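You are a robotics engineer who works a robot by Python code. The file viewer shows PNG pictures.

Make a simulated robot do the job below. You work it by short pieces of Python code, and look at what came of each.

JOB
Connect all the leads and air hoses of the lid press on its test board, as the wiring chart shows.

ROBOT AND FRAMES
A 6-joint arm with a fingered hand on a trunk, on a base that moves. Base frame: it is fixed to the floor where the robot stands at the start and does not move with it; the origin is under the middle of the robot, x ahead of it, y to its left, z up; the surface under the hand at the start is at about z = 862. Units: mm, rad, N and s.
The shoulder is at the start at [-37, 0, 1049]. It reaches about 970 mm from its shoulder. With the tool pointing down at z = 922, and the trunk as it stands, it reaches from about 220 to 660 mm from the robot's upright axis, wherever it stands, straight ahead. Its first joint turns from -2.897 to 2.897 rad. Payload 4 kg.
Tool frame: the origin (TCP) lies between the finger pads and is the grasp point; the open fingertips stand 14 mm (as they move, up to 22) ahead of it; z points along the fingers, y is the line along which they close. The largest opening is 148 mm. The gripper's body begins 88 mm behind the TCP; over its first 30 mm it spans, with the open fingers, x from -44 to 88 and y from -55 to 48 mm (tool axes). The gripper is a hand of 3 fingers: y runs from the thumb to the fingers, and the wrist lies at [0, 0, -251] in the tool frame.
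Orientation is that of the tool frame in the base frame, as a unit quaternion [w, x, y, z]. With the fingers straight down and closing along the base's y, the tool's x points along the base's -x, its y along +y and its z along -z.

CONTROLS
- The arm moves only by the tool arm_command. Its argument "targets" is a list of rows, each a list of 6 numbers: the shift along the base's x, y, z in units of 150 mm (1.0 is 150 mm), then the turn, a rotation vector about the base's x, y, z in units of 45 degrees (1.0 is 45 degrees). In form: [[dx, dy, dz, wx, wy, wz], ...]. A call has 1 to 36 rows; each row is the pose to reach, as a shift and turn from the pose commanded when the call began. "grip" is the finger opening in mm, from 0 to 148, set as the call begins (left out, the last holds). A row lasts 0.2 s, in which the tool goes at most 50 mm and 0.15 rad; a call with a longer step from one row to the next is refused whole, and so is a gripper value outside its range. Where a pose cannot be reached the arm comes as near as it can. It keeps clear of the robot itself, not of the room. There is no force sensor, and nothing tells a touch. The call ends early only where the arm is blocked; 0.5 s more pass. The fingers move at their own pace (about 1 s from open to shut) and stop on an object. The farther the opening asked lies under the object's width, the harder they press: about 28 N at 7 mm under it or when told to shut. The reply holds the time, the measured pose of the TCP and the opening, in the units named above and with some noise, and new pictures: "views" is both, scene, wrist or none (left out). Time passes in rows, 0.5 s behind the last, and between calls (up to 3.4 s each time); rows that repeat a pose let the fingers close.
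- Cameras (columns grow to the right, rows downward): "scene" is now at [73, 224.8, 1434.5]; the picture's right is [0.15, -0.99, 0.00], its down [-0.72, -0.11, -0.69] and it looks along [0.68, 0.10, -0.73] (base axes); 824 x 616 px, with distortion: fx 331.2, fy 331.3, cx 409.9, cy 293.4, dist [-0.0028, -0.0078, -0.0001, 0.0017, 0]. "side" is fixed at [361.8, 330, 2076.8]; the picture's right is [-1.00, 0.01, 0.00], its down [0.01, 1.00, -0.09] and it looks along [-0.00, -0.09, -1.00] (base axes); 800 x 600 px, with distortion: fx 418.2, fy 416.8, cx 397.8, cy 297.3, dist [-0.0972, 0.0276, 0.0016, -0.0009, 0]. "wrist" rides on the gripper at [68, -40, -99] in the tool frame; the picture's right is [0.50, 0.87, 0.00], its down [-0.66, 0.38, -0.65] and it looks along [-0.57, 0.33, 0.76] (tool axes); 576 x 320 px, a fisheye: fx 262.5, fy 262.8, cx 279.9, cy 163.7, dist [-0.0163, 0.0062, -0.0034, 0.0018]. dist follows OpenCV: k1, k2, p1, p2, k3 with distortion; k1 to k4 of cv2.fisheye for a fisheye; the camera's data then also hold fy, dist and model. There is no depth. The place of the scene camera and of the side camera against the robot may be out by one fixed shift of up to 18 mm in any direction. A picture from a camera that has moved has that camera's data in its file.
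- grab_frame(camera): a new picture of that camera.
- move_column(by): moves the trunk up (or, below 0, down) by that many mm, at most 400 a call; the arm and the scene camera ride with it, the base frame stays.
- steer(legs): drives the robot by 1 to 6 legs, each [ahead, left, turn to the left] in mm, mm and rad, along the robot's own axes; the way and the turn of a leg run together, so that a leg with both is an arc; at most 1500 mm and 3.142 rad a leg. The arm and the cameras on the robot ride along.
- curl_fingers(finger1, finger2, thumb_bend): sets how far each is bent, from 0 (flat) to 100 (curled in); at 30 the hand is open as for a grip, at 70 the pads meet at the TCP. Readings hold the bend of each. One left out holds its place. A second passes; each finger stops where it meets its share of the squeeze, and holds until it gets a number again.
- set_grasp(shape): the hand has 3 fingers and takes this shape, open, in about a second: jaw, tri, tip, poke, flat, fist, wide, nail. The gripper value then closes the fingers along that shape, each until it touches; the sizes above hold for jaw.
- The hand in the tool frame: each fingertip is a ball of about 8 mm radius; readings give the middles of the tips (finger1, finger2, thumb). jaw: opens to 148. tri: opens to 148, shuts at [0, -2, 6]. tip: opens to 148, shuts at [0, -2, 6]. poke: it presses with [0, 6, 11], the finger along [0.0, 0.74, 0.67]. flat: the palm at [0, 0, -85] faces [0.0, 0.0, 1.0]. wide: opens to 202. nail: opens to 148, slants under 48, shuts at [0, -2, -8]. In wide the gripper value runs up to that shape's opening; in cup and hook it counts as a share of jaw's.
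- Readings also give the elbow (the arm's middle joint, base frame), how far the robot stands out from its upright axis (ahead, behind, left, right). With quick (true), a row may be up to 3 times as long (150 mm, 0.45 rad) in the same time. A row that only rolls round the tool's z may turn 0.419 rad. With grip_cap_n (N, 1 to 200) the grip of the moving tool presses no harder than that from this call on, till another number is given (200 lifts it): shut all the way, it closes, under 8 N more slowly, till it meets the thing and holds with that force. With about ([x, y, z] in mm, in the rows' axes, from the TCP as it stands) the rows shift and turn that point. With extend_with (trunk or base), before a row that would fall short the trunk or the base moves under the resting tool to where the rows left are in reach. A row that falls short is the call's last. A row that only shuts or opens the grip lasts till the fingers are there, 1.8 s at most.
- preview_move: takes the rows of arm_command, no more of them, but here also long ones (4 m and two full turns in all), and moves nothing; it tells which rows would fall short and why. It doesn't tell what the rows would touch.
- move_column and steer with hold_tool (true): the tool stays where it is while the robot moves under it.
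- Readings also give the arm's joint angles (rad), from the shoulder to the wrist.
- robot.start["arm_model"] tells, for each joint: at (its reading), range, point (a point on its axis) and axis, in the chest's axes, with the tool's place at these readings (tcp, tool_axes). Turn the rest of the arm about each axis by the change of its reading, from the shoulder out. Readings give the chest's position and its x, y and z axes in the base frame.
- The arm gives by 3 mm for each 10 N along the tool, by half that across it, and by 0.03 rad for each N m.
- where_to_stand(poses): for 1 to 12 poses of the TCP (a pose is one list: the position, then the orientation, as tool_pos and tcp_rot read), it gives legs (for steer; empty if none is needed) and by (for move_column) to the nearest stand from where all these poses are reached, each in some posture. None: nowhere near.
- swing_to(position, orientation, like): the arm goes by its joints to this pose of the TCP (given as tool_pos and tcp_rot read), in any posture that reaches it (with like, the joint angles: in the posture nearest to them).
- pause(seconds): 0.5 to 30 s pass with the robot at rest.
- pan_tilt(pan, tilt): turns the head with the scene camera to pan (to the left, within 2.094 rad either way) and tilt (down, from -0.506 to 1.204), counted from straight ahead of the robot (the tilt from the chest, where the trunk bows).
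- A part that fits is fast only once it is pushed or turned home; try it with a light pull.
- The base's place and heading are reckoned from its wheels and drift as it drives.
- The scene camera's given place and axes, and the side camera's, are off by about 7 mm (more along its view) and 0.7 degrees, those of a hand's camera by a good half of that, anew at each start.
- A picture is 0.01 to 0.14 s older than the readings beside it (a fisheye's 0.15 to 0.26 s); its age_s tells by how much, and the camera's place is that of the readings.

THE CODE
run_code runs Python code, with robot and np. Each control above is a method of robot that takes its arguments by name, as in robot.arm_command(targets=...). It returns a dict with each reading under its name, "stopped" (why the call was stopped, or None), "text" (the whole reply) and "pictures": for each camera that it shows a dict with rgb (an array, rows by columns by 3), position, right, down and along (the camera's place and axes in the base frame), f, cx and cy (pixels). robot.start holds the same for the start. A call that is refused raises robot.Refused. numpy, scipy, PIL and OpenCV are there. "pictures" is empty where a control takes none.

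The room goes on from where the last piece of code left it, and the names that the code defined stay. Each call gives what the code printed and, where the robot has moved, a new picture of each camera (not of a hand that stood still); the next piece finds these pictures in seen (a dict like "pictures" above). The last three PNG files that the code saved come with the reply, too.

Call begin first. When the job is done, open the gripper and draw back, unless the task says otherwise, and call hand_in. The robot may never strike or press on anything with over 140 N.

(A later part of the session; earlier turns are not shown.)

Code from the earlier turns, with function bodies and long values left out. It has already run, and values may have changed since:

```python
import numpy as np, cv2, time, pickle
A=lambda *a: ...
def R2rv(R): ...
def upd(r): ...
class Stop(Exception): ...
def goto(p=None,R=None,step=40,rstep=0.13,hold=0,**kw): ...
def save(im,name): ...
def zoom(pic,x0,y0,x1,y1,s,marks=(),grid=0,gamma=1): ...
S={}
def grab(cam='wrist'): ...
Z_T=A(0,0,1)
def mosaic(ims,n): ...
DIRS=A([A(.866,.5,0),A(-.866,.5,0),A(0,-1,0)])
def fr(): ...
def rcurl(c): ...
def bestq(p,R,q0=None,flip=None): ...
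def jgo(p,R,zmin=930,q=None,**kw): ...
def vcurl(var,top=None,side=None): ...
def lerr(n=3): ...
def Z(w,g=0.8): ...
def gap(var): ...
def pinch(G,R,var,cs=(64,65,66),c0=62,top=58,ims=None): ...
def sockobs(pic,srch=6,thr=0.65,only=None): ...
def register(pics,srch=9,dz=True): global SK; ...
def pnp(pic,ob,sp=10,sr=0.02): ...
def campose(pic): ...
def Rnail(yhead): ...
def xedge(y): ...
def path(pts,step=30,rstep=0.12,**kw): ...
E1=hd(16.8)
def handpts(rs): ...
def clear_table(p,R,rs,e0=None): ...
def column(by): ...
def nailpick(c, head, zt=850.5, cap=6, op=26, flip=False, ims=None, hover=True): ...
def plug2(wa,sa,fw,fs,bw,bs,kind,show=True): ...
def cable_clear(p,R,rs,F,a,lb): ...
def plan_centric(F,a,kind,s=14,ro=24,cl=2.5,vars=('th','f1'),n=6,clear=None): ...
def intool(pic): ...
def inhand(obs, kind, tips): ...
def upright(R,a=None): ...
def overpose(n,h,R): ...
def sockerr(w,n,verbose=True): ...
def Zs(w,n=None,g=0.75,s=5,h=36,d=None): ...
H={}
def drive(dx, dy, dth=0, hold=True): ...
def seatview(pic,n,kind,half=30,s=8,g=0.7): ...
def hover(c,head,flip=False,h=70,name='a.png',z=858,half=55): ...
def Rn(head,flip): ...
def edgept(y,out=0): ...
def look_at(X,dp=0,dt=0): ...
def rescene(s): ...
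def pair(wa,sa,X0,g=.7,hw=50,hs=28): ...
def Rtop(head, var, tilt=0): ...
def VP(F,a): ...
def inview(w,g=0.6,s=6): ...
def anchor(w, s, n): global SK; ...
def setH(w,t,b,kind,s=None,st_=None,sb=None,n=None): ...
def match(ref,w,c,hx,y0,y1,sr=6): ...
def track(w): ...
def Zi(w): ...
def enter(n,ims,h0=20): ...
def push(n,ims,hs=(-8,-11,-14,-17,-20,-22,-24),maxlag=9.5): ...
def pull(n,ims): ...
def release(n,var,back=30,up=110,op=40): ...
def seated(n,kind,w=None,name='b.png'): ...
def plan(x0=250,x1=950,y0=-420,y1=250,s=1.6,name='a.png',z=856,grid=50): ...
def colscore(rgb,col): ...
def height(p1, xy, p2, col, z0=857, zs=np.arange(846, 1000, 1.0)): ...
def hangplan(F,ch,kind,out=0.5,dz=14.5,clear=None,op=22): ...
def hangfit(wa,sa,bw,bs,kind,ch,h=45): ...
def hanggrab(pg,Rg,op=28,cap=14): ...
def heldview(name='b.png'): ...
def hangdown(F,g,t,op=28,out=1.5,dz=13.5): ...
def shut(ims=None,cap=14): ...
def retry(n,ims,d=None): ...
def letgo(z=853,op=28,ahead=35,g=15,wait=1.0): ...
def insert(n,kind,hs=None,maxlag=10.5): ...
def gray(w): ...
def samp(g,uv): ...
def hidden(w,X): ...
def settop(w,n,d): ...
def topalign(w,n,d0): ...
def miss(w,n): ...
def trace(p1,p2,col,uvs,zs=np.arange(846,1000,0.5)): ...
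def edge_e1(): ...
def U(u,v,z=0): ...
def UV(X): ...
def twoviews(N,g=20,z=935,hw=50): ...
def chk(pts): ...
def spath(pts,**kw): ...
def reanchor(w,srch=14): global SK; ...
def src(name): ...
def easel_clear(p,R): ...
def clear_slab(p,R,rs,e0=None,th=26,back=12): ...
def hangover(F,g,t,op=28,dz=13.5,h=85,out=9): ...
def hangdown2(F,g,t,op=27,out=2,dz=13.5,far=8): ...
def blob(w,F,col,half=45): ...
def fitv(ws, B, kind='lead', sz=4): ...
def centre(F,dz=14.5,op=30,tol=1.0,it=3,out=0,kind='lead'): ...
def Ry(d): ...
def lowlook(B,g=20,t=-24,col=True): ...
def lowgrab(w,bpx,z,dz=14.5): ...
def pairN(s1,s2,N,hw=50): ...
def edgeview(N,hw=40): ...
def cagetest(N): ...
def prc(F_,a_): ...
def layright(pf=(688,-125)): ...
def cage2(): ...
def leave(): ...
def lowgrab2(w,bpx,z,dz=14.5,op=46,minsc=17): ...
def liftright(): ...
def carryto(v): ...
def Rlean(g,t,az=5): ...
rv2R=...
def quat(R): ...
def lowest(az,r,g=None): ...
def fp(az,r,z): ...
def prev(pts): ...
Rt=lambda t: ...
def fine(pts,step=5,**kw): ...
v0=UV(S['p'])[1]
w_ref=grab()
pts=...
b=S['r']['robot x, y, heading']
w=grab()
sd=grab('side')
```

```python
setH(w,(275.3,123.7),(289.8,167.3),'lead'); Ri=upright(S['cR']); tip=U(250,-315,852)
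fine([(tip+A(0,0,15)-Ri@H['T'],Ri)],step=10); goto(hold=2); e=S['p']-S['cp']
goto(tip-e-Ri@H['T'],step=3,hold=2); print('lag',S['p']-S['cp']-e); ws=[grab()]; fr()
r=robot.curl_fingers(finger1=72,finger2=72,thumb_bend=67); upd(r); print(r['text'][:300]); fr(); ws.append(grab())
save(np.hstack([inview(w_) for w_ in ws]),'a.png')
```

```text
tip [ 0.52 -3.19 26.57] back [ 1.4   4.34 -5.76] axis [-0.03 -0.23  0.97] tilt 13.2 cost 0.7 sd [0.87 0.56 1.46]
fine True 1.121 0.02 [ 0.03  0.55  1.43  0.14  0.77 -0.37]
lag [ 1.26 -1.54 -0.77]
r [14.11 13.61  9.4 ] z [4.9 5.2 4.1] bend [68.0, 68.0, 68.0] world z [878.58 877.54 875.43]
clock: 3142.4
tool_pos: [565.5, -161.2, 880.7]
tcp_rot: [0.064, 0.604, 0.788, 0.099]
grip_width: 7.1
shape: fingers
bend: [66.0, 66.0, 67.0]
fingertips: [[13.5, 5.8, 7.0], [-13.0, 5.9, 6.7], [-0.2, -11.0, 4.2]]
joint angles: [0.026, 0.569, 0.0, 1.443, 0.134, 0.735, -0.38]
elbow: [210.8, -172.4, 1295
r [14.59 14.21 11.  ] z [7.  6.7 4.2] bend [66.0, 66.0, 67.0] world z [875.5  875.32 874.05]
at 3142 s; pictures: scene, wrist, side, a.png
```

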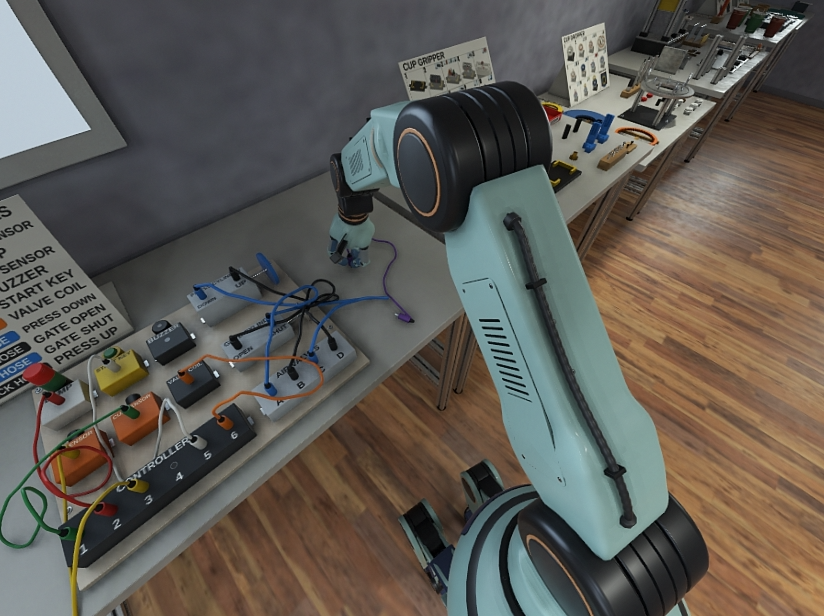

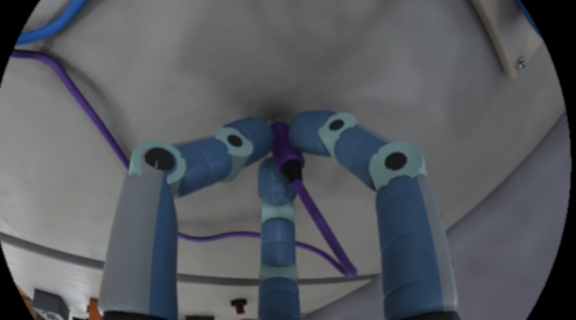

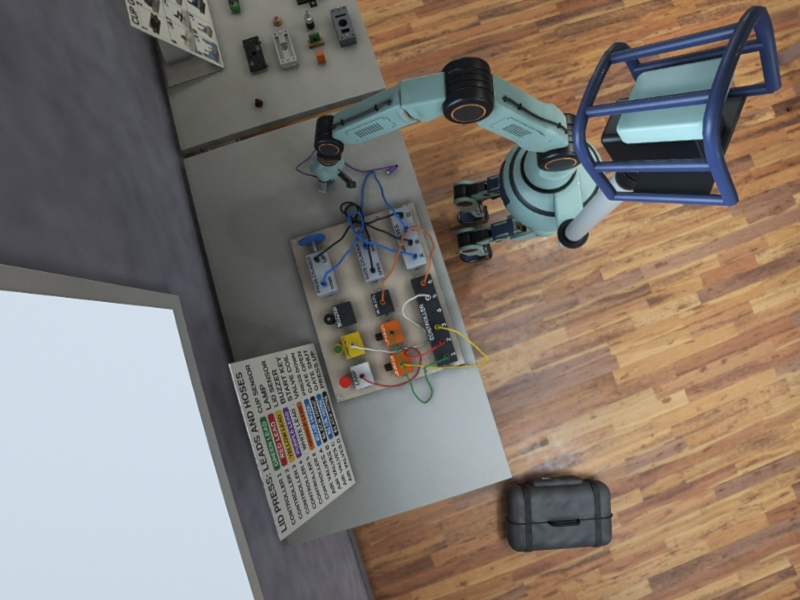

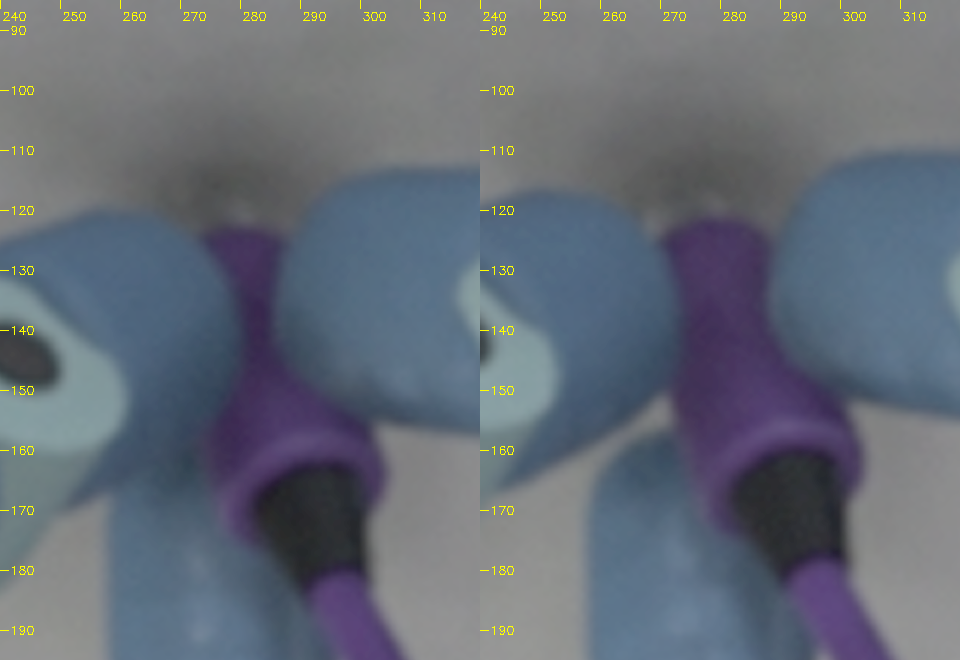

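```python
ws=[grab()]
r=robot.curl_fingers(finger1=73,finger2=73); upd(r); fr(); ws.append(grab())
upd(robot.pause(seconds=1.5)); fr(); ws.append(grab())
save(np.hstack([inview(w_) for w_ in ws]),'a.png'); print(S['r']['fingertips'],S['r']['bend'])
```

```text
r [13.55 12.5   9.6 ] z [6.9 6.1 4. ] bend [66.0, 67.0, 67.0] world z [875.23 875.64 874.37]
r [13.55 12.5   9.3 ] z [6.9 6.1 4. ] bend [66.0, 67.0, 67.0] world z [875.23 875.64 874.46]
[[12.7, 5.1, 6.9], [-11.2, 5.6, 6.1], [0.4, -9.3, 4.0]] [66.0, 67.0, 67.0]
at 3145 s; pictures: scene, wrist, side, a.png
```

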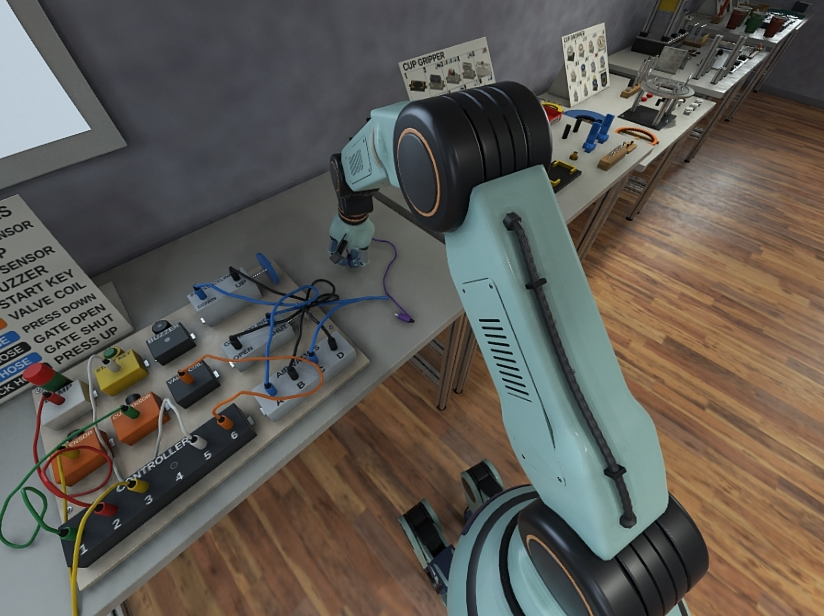

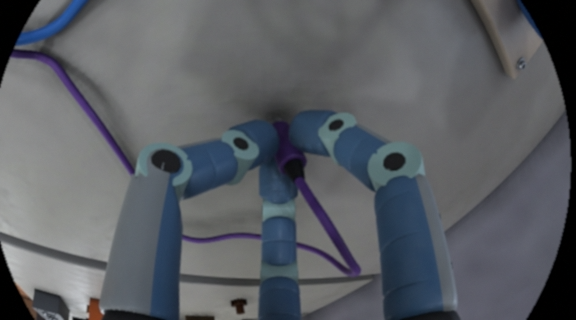

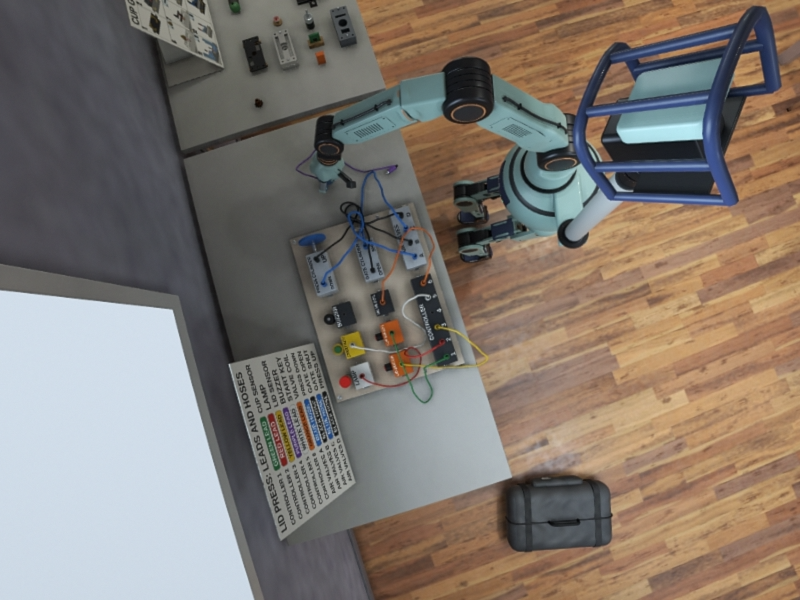

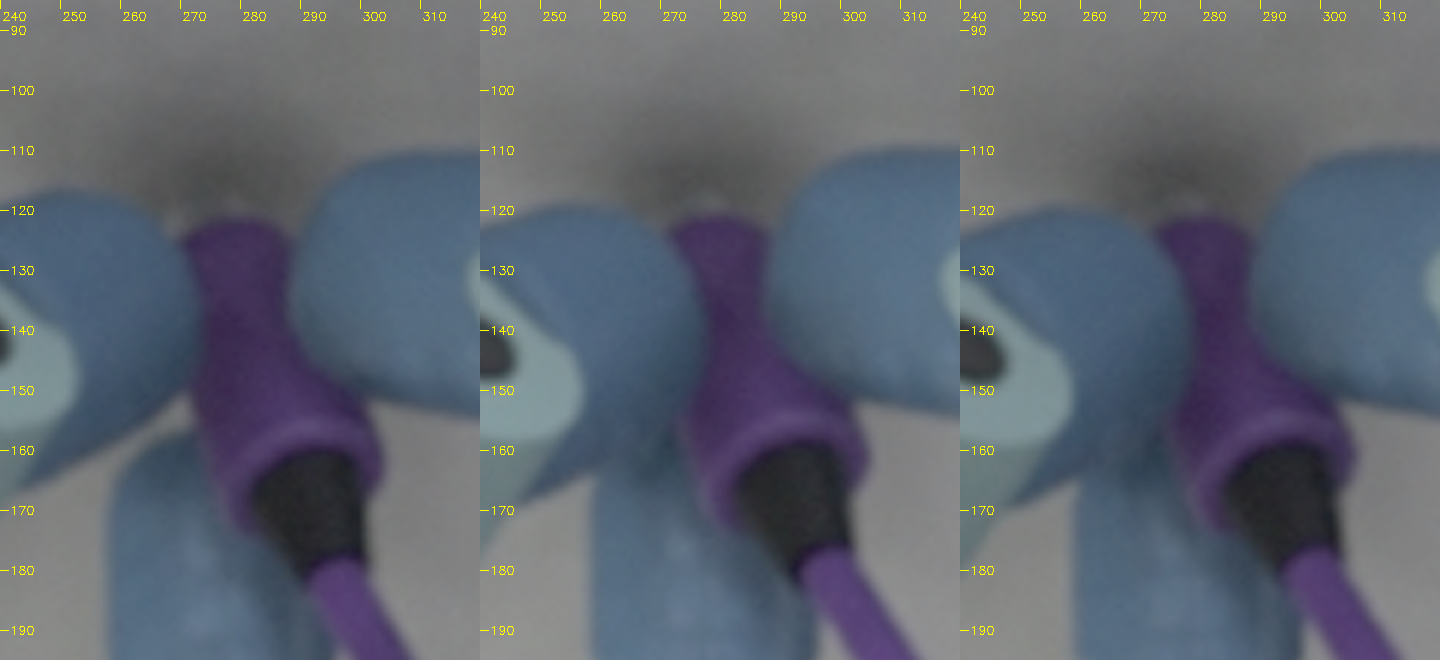

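```python
ws=[]
upd(robot.curl_fingers(thumb_bend=65.5)); fr(); ws.append(grab())
upd(robot.curl_fingers(finger1=73,finger2=73)); fr(); ws.append(grab())
upd(robot.pause(seconds=2)); fr(); ws.append(grab())
save(np.hstack([inview(w_) for w_ in ws]),'a.png'); print(S['r']['fingertips'],S['r']['bend'],S['p']-S['cp'])
```

```text
r [14.62 12.1  13.  ] z [5.8 5.5 3.6] bend [66.0, 68.0, 65.0] world z [876.41 876.31 874.08]
r [14.62 11.29 13.  ] z [5.8 6.8 3.6] bend [67.0, 68.0, 65.0] world z [876.31 874.7  873.98]
r [14.62 11.29 13.  ] z [5.8 6.8 3.6] bend [67.0, 68.0, 65.0] world z [876.31 874.7  873.98]
[[14.0, 5.0, 5.8], [-10.5, 4.4, 6.8], [0.2, -13.0, 3.6]] [67.0, 68.0, 65.0] [ 0.33 -0.89 -0.05]
at 3149 s; pictures: scene, wrist, side, a.png
```

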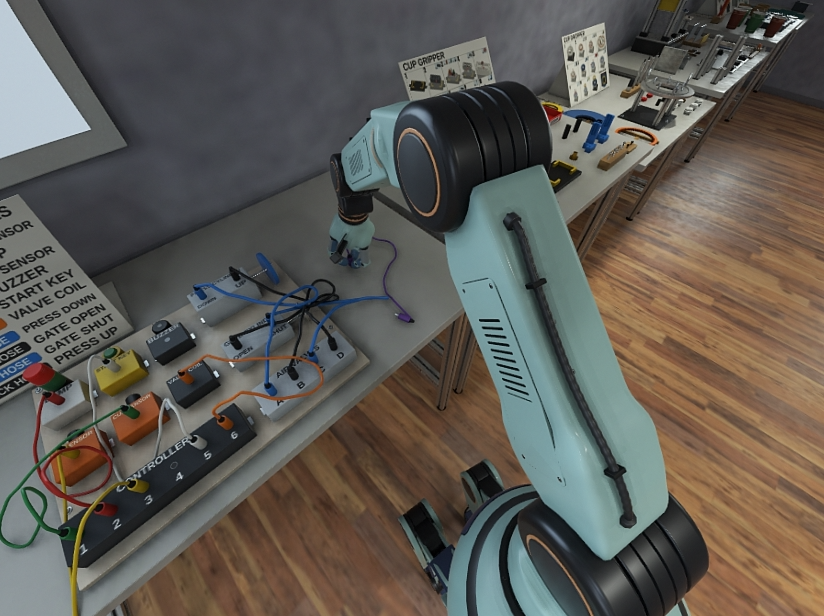

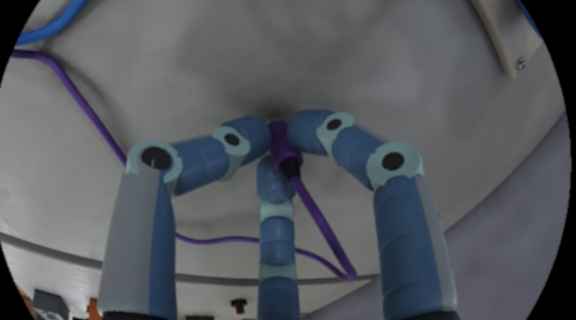

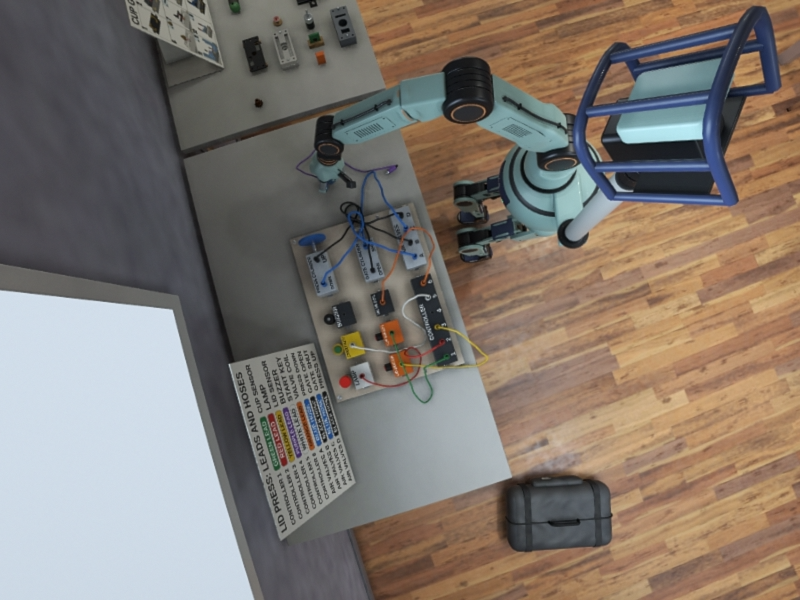

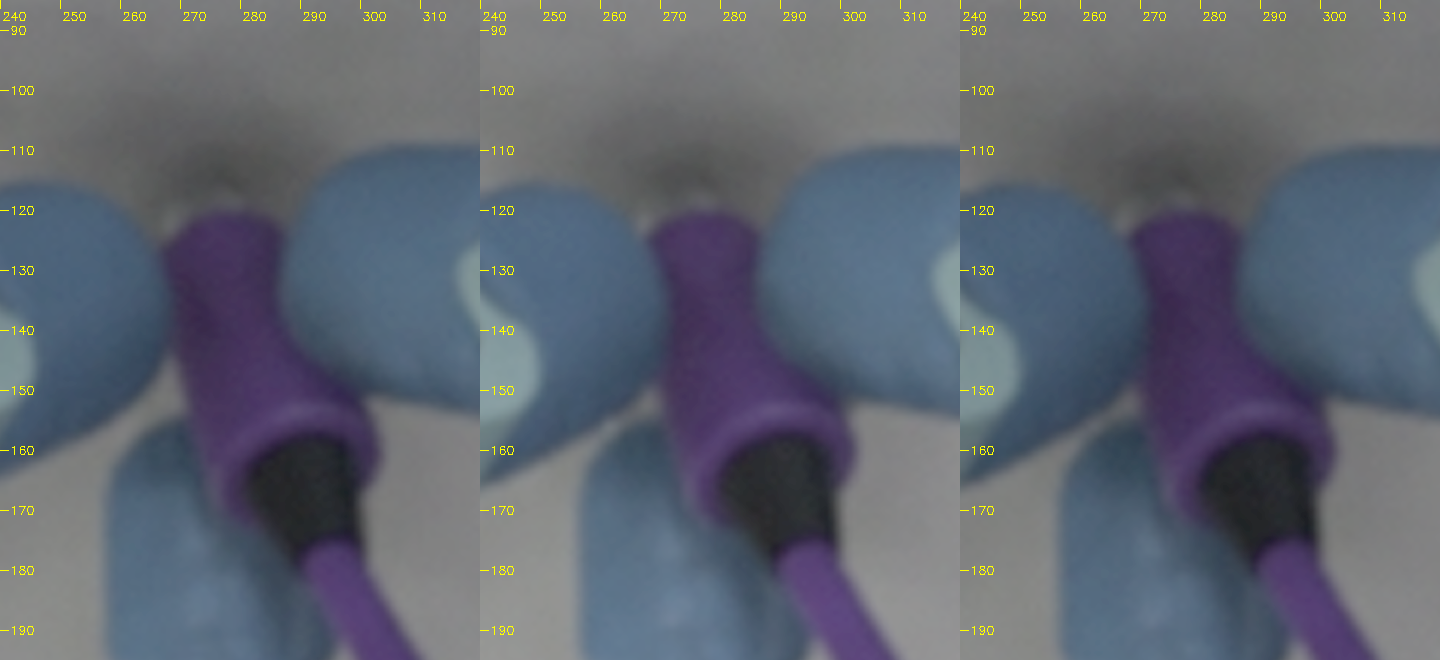

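```python
ws=[]
upd(robot.curl_fingers(thumb_bend=66.1)); upd(robot.curl_fingers(finger1=73,finger2=73)); fr(); ws.append(grab())
p=S['cp'].copy(); e=S['p']-S['cp']
goto(p+A(0,0,-5),step=2,hold=2); print('lag',S['p']-S['cp']-e); fr(); ws.append(grab())
goto(p+A(0,0,25),step=6,hold=1); R=S['cR'].copy()
path([(p+A(0,25,25),R),(p+A(0,-25,25),R),(p+A(25,0,40),R),(p+A(-25,0,25),R),(p+A(0,0,25),R)],step=30); upd(robot.pause(seconds=4)); fr(); ws.append(grab())
save(np.hstack([inview(w_) for w_ in ws]),'a.png'); print(S['r']['shape'],S['r']['bend'])
```

```text
r [14.62 11.29 15.4 ] z [5.8 6.8 6.7] bend [67.0, 68.0, 66.0] world z [876.41 874.8  870.51]
lag [0.5 0.2 3.7]
r [14.62 11.29 15.4 ] z [5.8 6.8 6.7] bend [67.0, 68.0, 66.0] world z [875.15 873.47 869.21]
r [14.62 11.29 15.4 ] z [5.8 6.8 6.7] bend [67.0, 69.0, 66.0] world z [902.96 901.25 897.02]
fingers [67.0, 69.0, 66.0]
at 3159 s; pictures: scene, wrist, side, a.png
```

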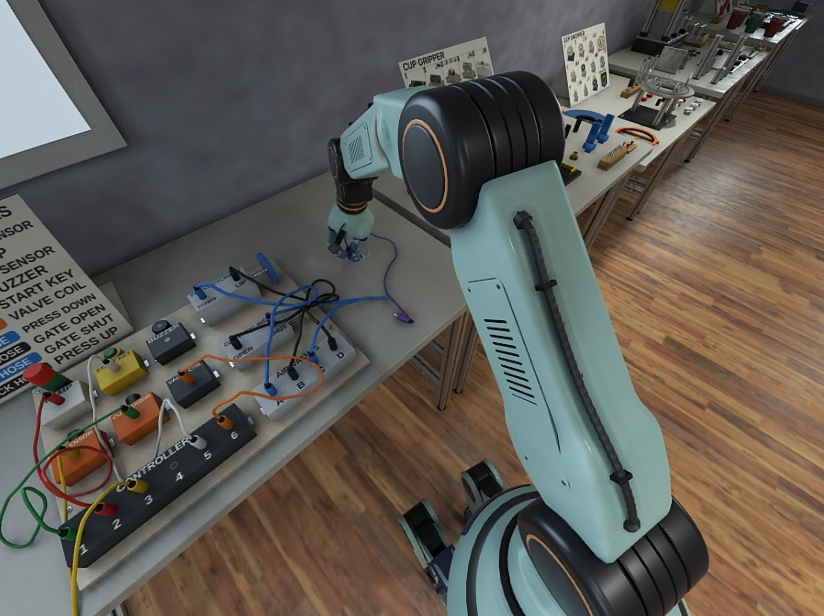

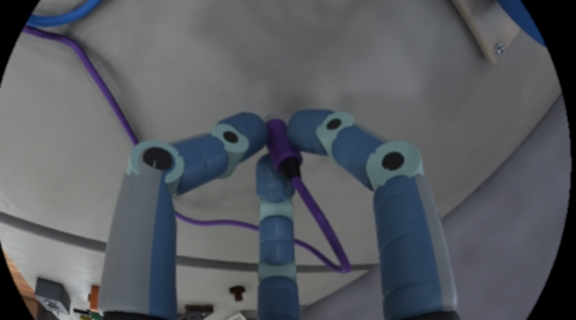

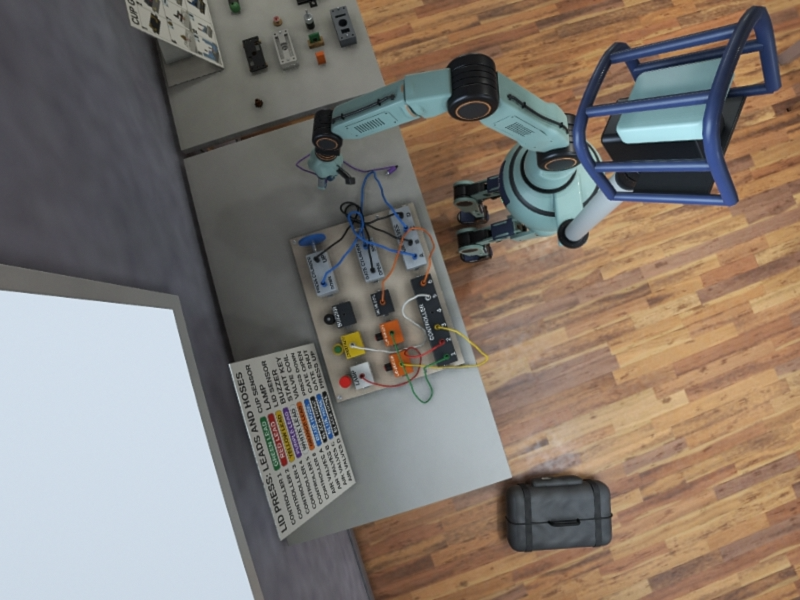

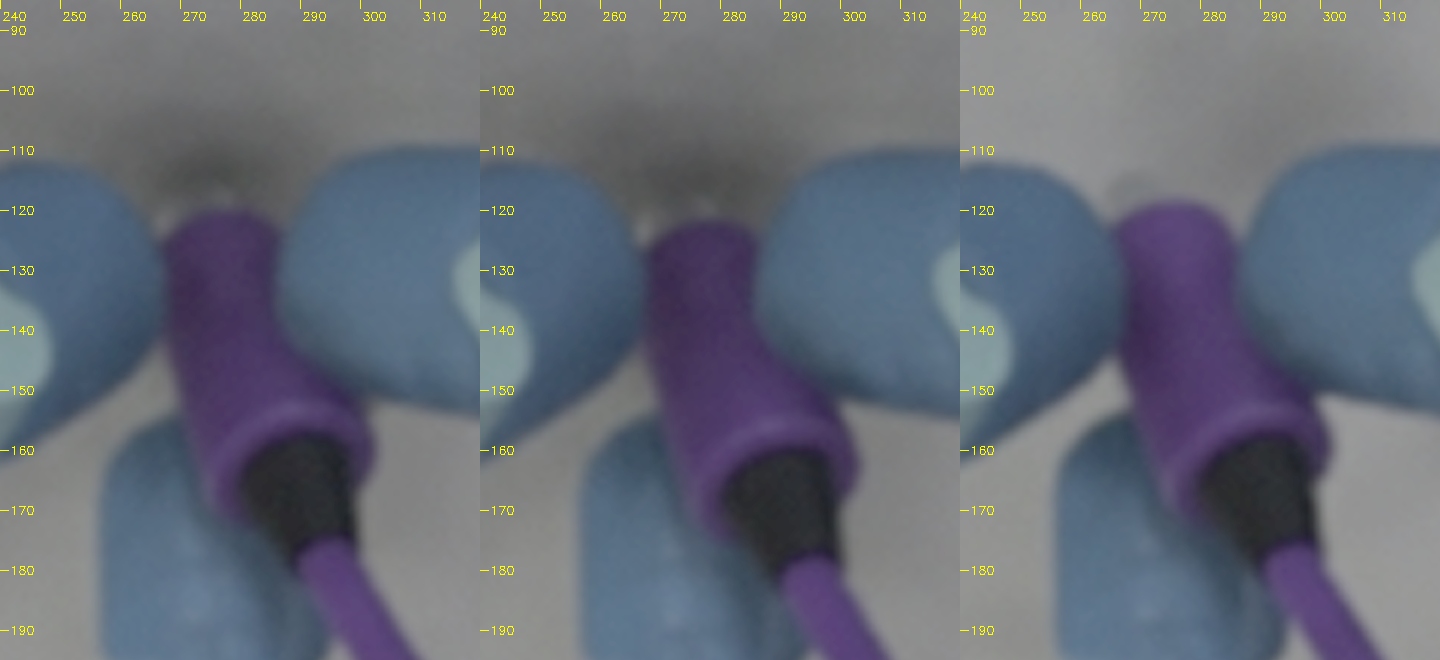

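```python
ws=[]; goto(p+A(0,0,-2),step=5,hold=2); print('lag',S['p']-S['cp']-e); ws.append(grab())
Rv=Rtop(15,'th',0); c0=S['cp']+S['cR']@(6*Z_T)
rv=R2rv(Rv@S['cR'].T); Rv=rv2R(rv*0.9)@S['cR']
goto(c0-Rv@(6*Z_T)-1.0*E1,Rv,step=4,rstep=0.04,hold=2); print('lag',S['p']-S['cp']-e); fr(); ws.append(grab())
goto(grip=0,grip_cap_n=14,hold=5); fr(); ws.append(grab())
save(np.hstack([inview(w_) for w_ in ws]),'a.png'); print(S['r']['shape'],S['r']['bend'])
```

```text
lag [-1.  -1.1  0.7]
lag [0.31 1.84 0.74]
r [14.62 11.33 15.4 ] z [5.8 5.9 6.7] bend [67.0, 69.0, 66.0] world z [873.92 873.67 872.31]
r [12.98 10.77 10.9 ] z [6.1 6.2 4.9] bend [67.0, 69.0, 68.0] world z [872.21 871.98 872.87]
jaw [67.0, 69.0, 68.0]
at 3164 s; pictures: scene, wrist, side, a.png
```

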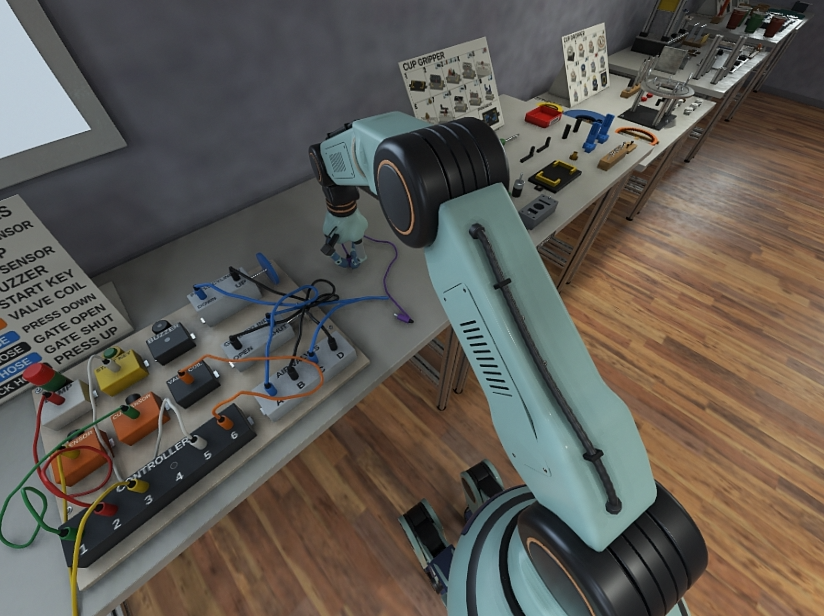

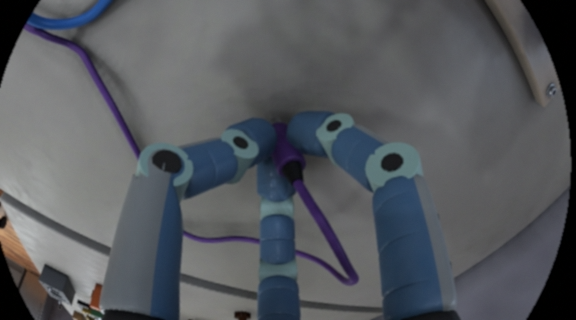

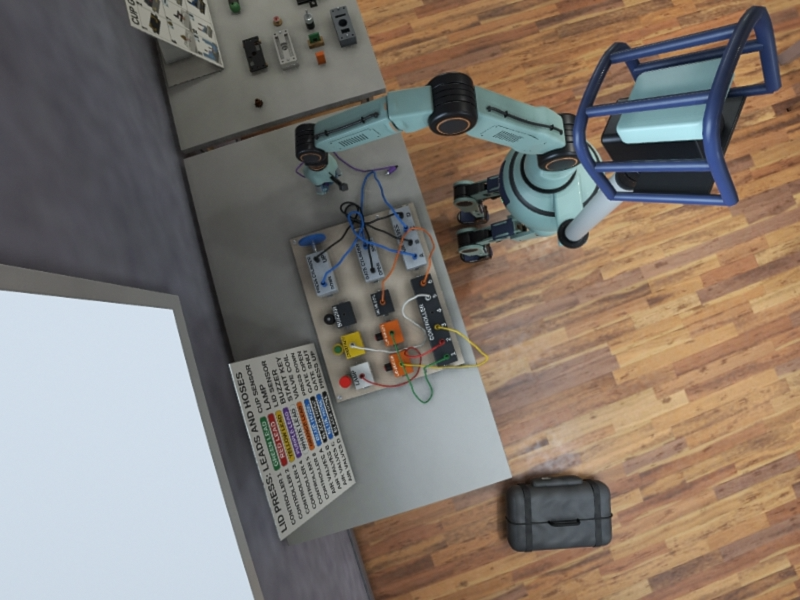

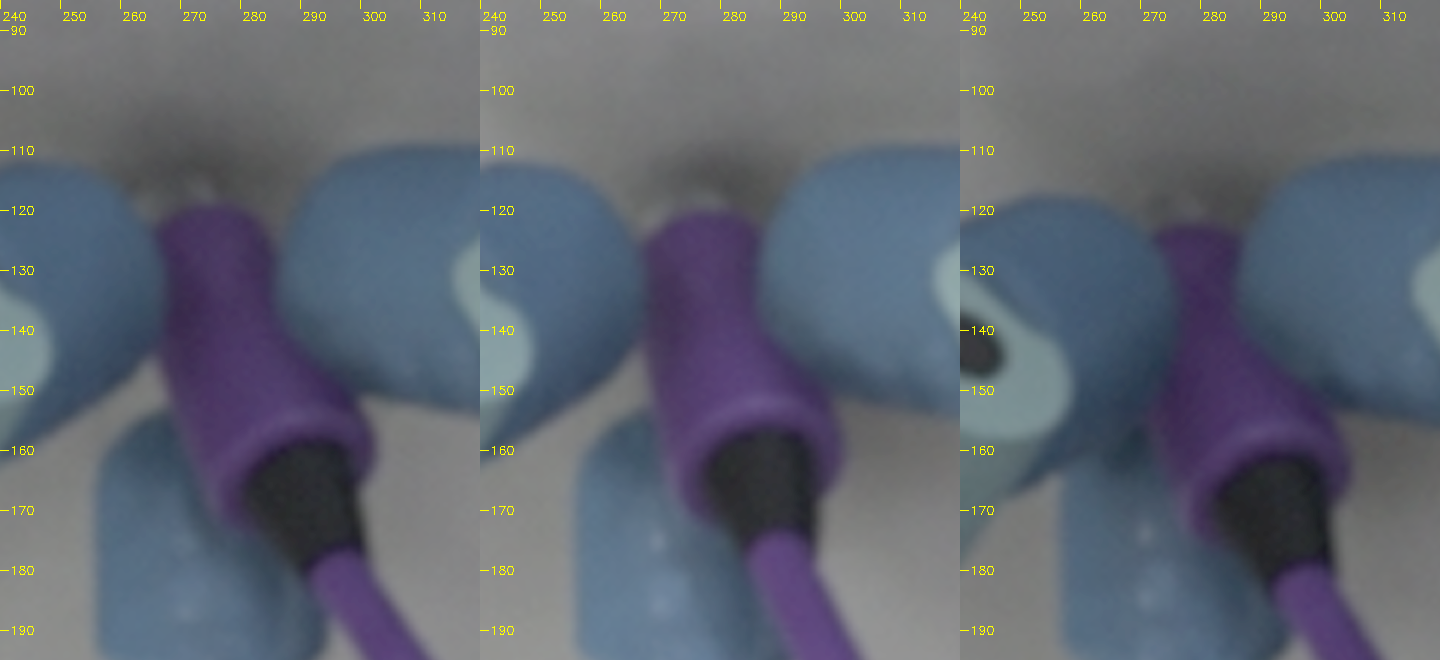

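```python
p=S['cp'].copy(); goto(p+A(0,0,25),step=6,hold=2); w_ref=grab(); ims=[inview(w_ref)]
def creep(tag=''):
    w=grab(); d,sc=match(w_ref,w,A(290,166),13,-14,4,8); T=A(S['r']['fingertips']); print(tag,'shift',d,round(sc,2),'r',(T*DIRS).sum(1).round(1)); ims.append(inview(w))
    if sc<0.6 or np.abs(d).max()>5: save(mosaic(ims,min(3,len(ims))),'a.png'); raise Stop()
fine([(U(230,-320,1000),Rtop(12,'th',-4)),(U(170,-335,1150),Rtop(10,'th',-12))],step=12); goto(hold=2); creep('1150')
fine([(U(140,-340,1290),Rtop(10,'th',-22)),(U(120,-340,1400),Rtop(10,'th',-28))],step=10); goto(hold=2); creep('1400')
upd(robot.pause(seconds=6)); creep('wait'); save(mosaic(ims,4),'a.png')
```

```text
fine True 0.706 0.03 [ 0.1   0.2   1.26  0.08  1.3  -0.28]
1150 shift [0.   0.25] 0.98 r [13.  10.8  9.2]
fine True 0.276 0.06 [ 0.24  0.15  0.63  0.23  1.73 -0.32]
1400 shift [-0.75  1.  ] 0.93 r [13.  10.7 10.1]
wait shift [-0.5   0.75] 0.93 r [13.  10.7 10.1]
at 3185 s; pictures: scene, wrist, side, a.png
```

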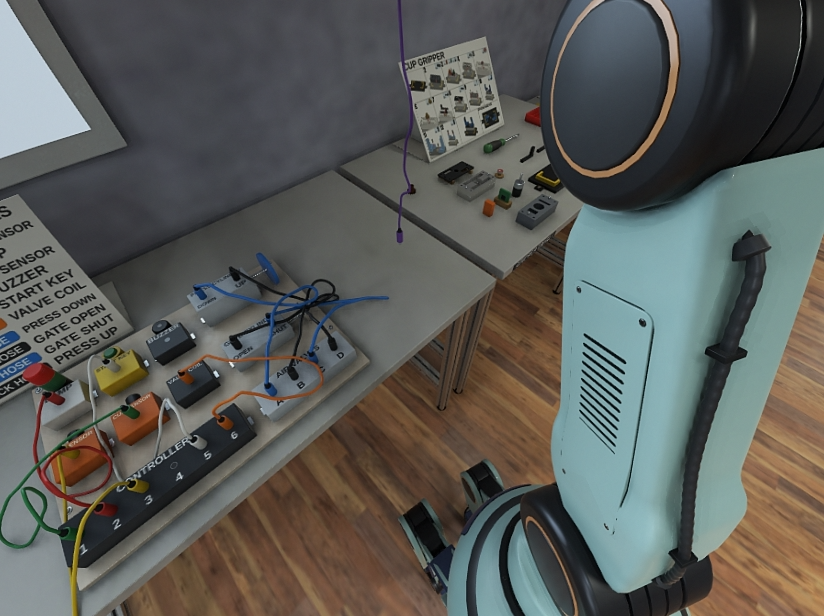

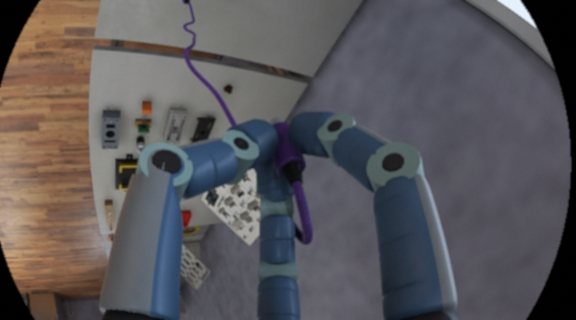

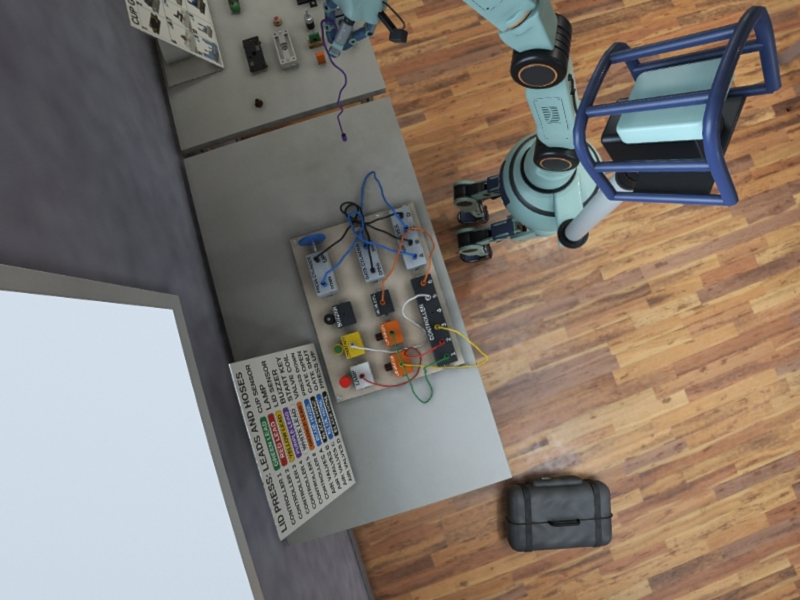

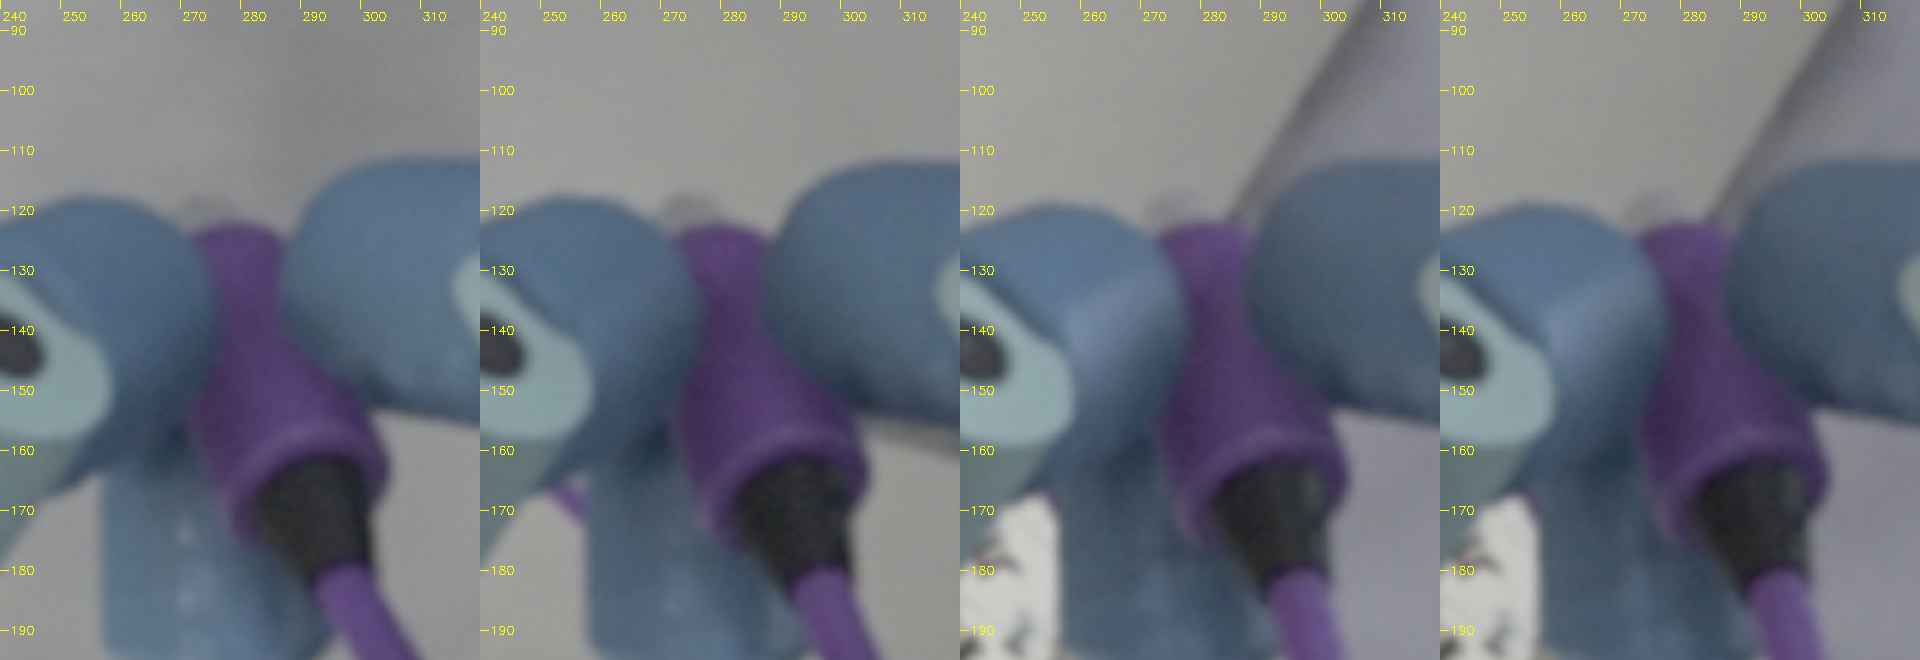

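```python
ims=[inview(w_ref)]
drive(-130,-20,hold=False); creep('b1'); drive(-140,-10,hold=False); upd(robot.pause(seconds=2)); creep('b2'); print(UV(S['p']))
fine([(U(-150,-290,1280),Rtop(10,'th',-18)),(U(-150,-250,1170),Rtop(10,'th',-8))],step=10); goto(hold=2); creep('low')
for v_ in (-130,0,130):
    t=U(-140,v_,1170); b=S['r']['robot x, y, heading']; drive(t[0]-430-b[0],t[1]-60-b[1],hold=True)
    fine([(t,Rtop(10,'th',-8))],step=10); goto(hold=2); creep(v_)
save(mosaic(ims,4),'a.png'); print(S['r']['robot x, y, heading'])
```

```text
[-167.9, -182.7, -0.005] [319.2, -239.7, 1402.0] [0.241, 0.157, 0.0, 0.607, 0.23, 1.735, -0.314]
b1 shift [-1.25  1.25] 0.89 r [13.  10.7 10.1]
[-302.6, -195.6, -0.001] [183.8, -249.0, 1401.4] [0.241, 0.157, 0.0, 0.607, 0.23, 1.735, -0.314]
b2 shift [-2.   1.5] 0.85 r [13.  10.7 10.1]
[-145.  -292.  1401.4]
fine True 0.301 0.06 [ 0.05  0.06  1.39  0.04  1.37 -0.24]
low shift [-1.25  1.75] 0.92 r [13.  10.7 10.1]
[-290.1, -152.6, -0.002] [162.8, -210.8, 1169.6] [0.169, 0.031, 0.0, 1.435, 0.082, 1.363, -0.353]
fine True 0.648 0.03 [-0.14 -0.04  1.52 -0.02  1.34 -0.04]
-130 shift [-1.25  2.25] 0.89 r [13.  10.7 10.1]
[-327.3, -31.2, -0.006] [141.8, -96.9, 1169.1] [0.176, 0.079, 0.0, 1.37, 0.077, 1.386, -0.358]
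fine True 0.628 0.03 [-0.15 -0.05  1.53 -0.02  1.34 -0.03]
0 shift [-0.5  2.5] 0.88 r [13.  10.9 10.1]
[-364.0, 98.7, -0.003] [105.1, 30.8, 1170.0] [0.173, 0.075, 0.0, 1.372, 0.077, 1.386, -0.354]
fine True 0.627 0.03 [-0.15 -0.04  1.53 -0.02  1.34 -0.03]
130 shift [-0.5  3.5] 0.84 r [13.9 10.9 10.1]
[-364.0, 98.9, -0.003]
at 3219 s; pictures: scene, wrist, side, a.png
```

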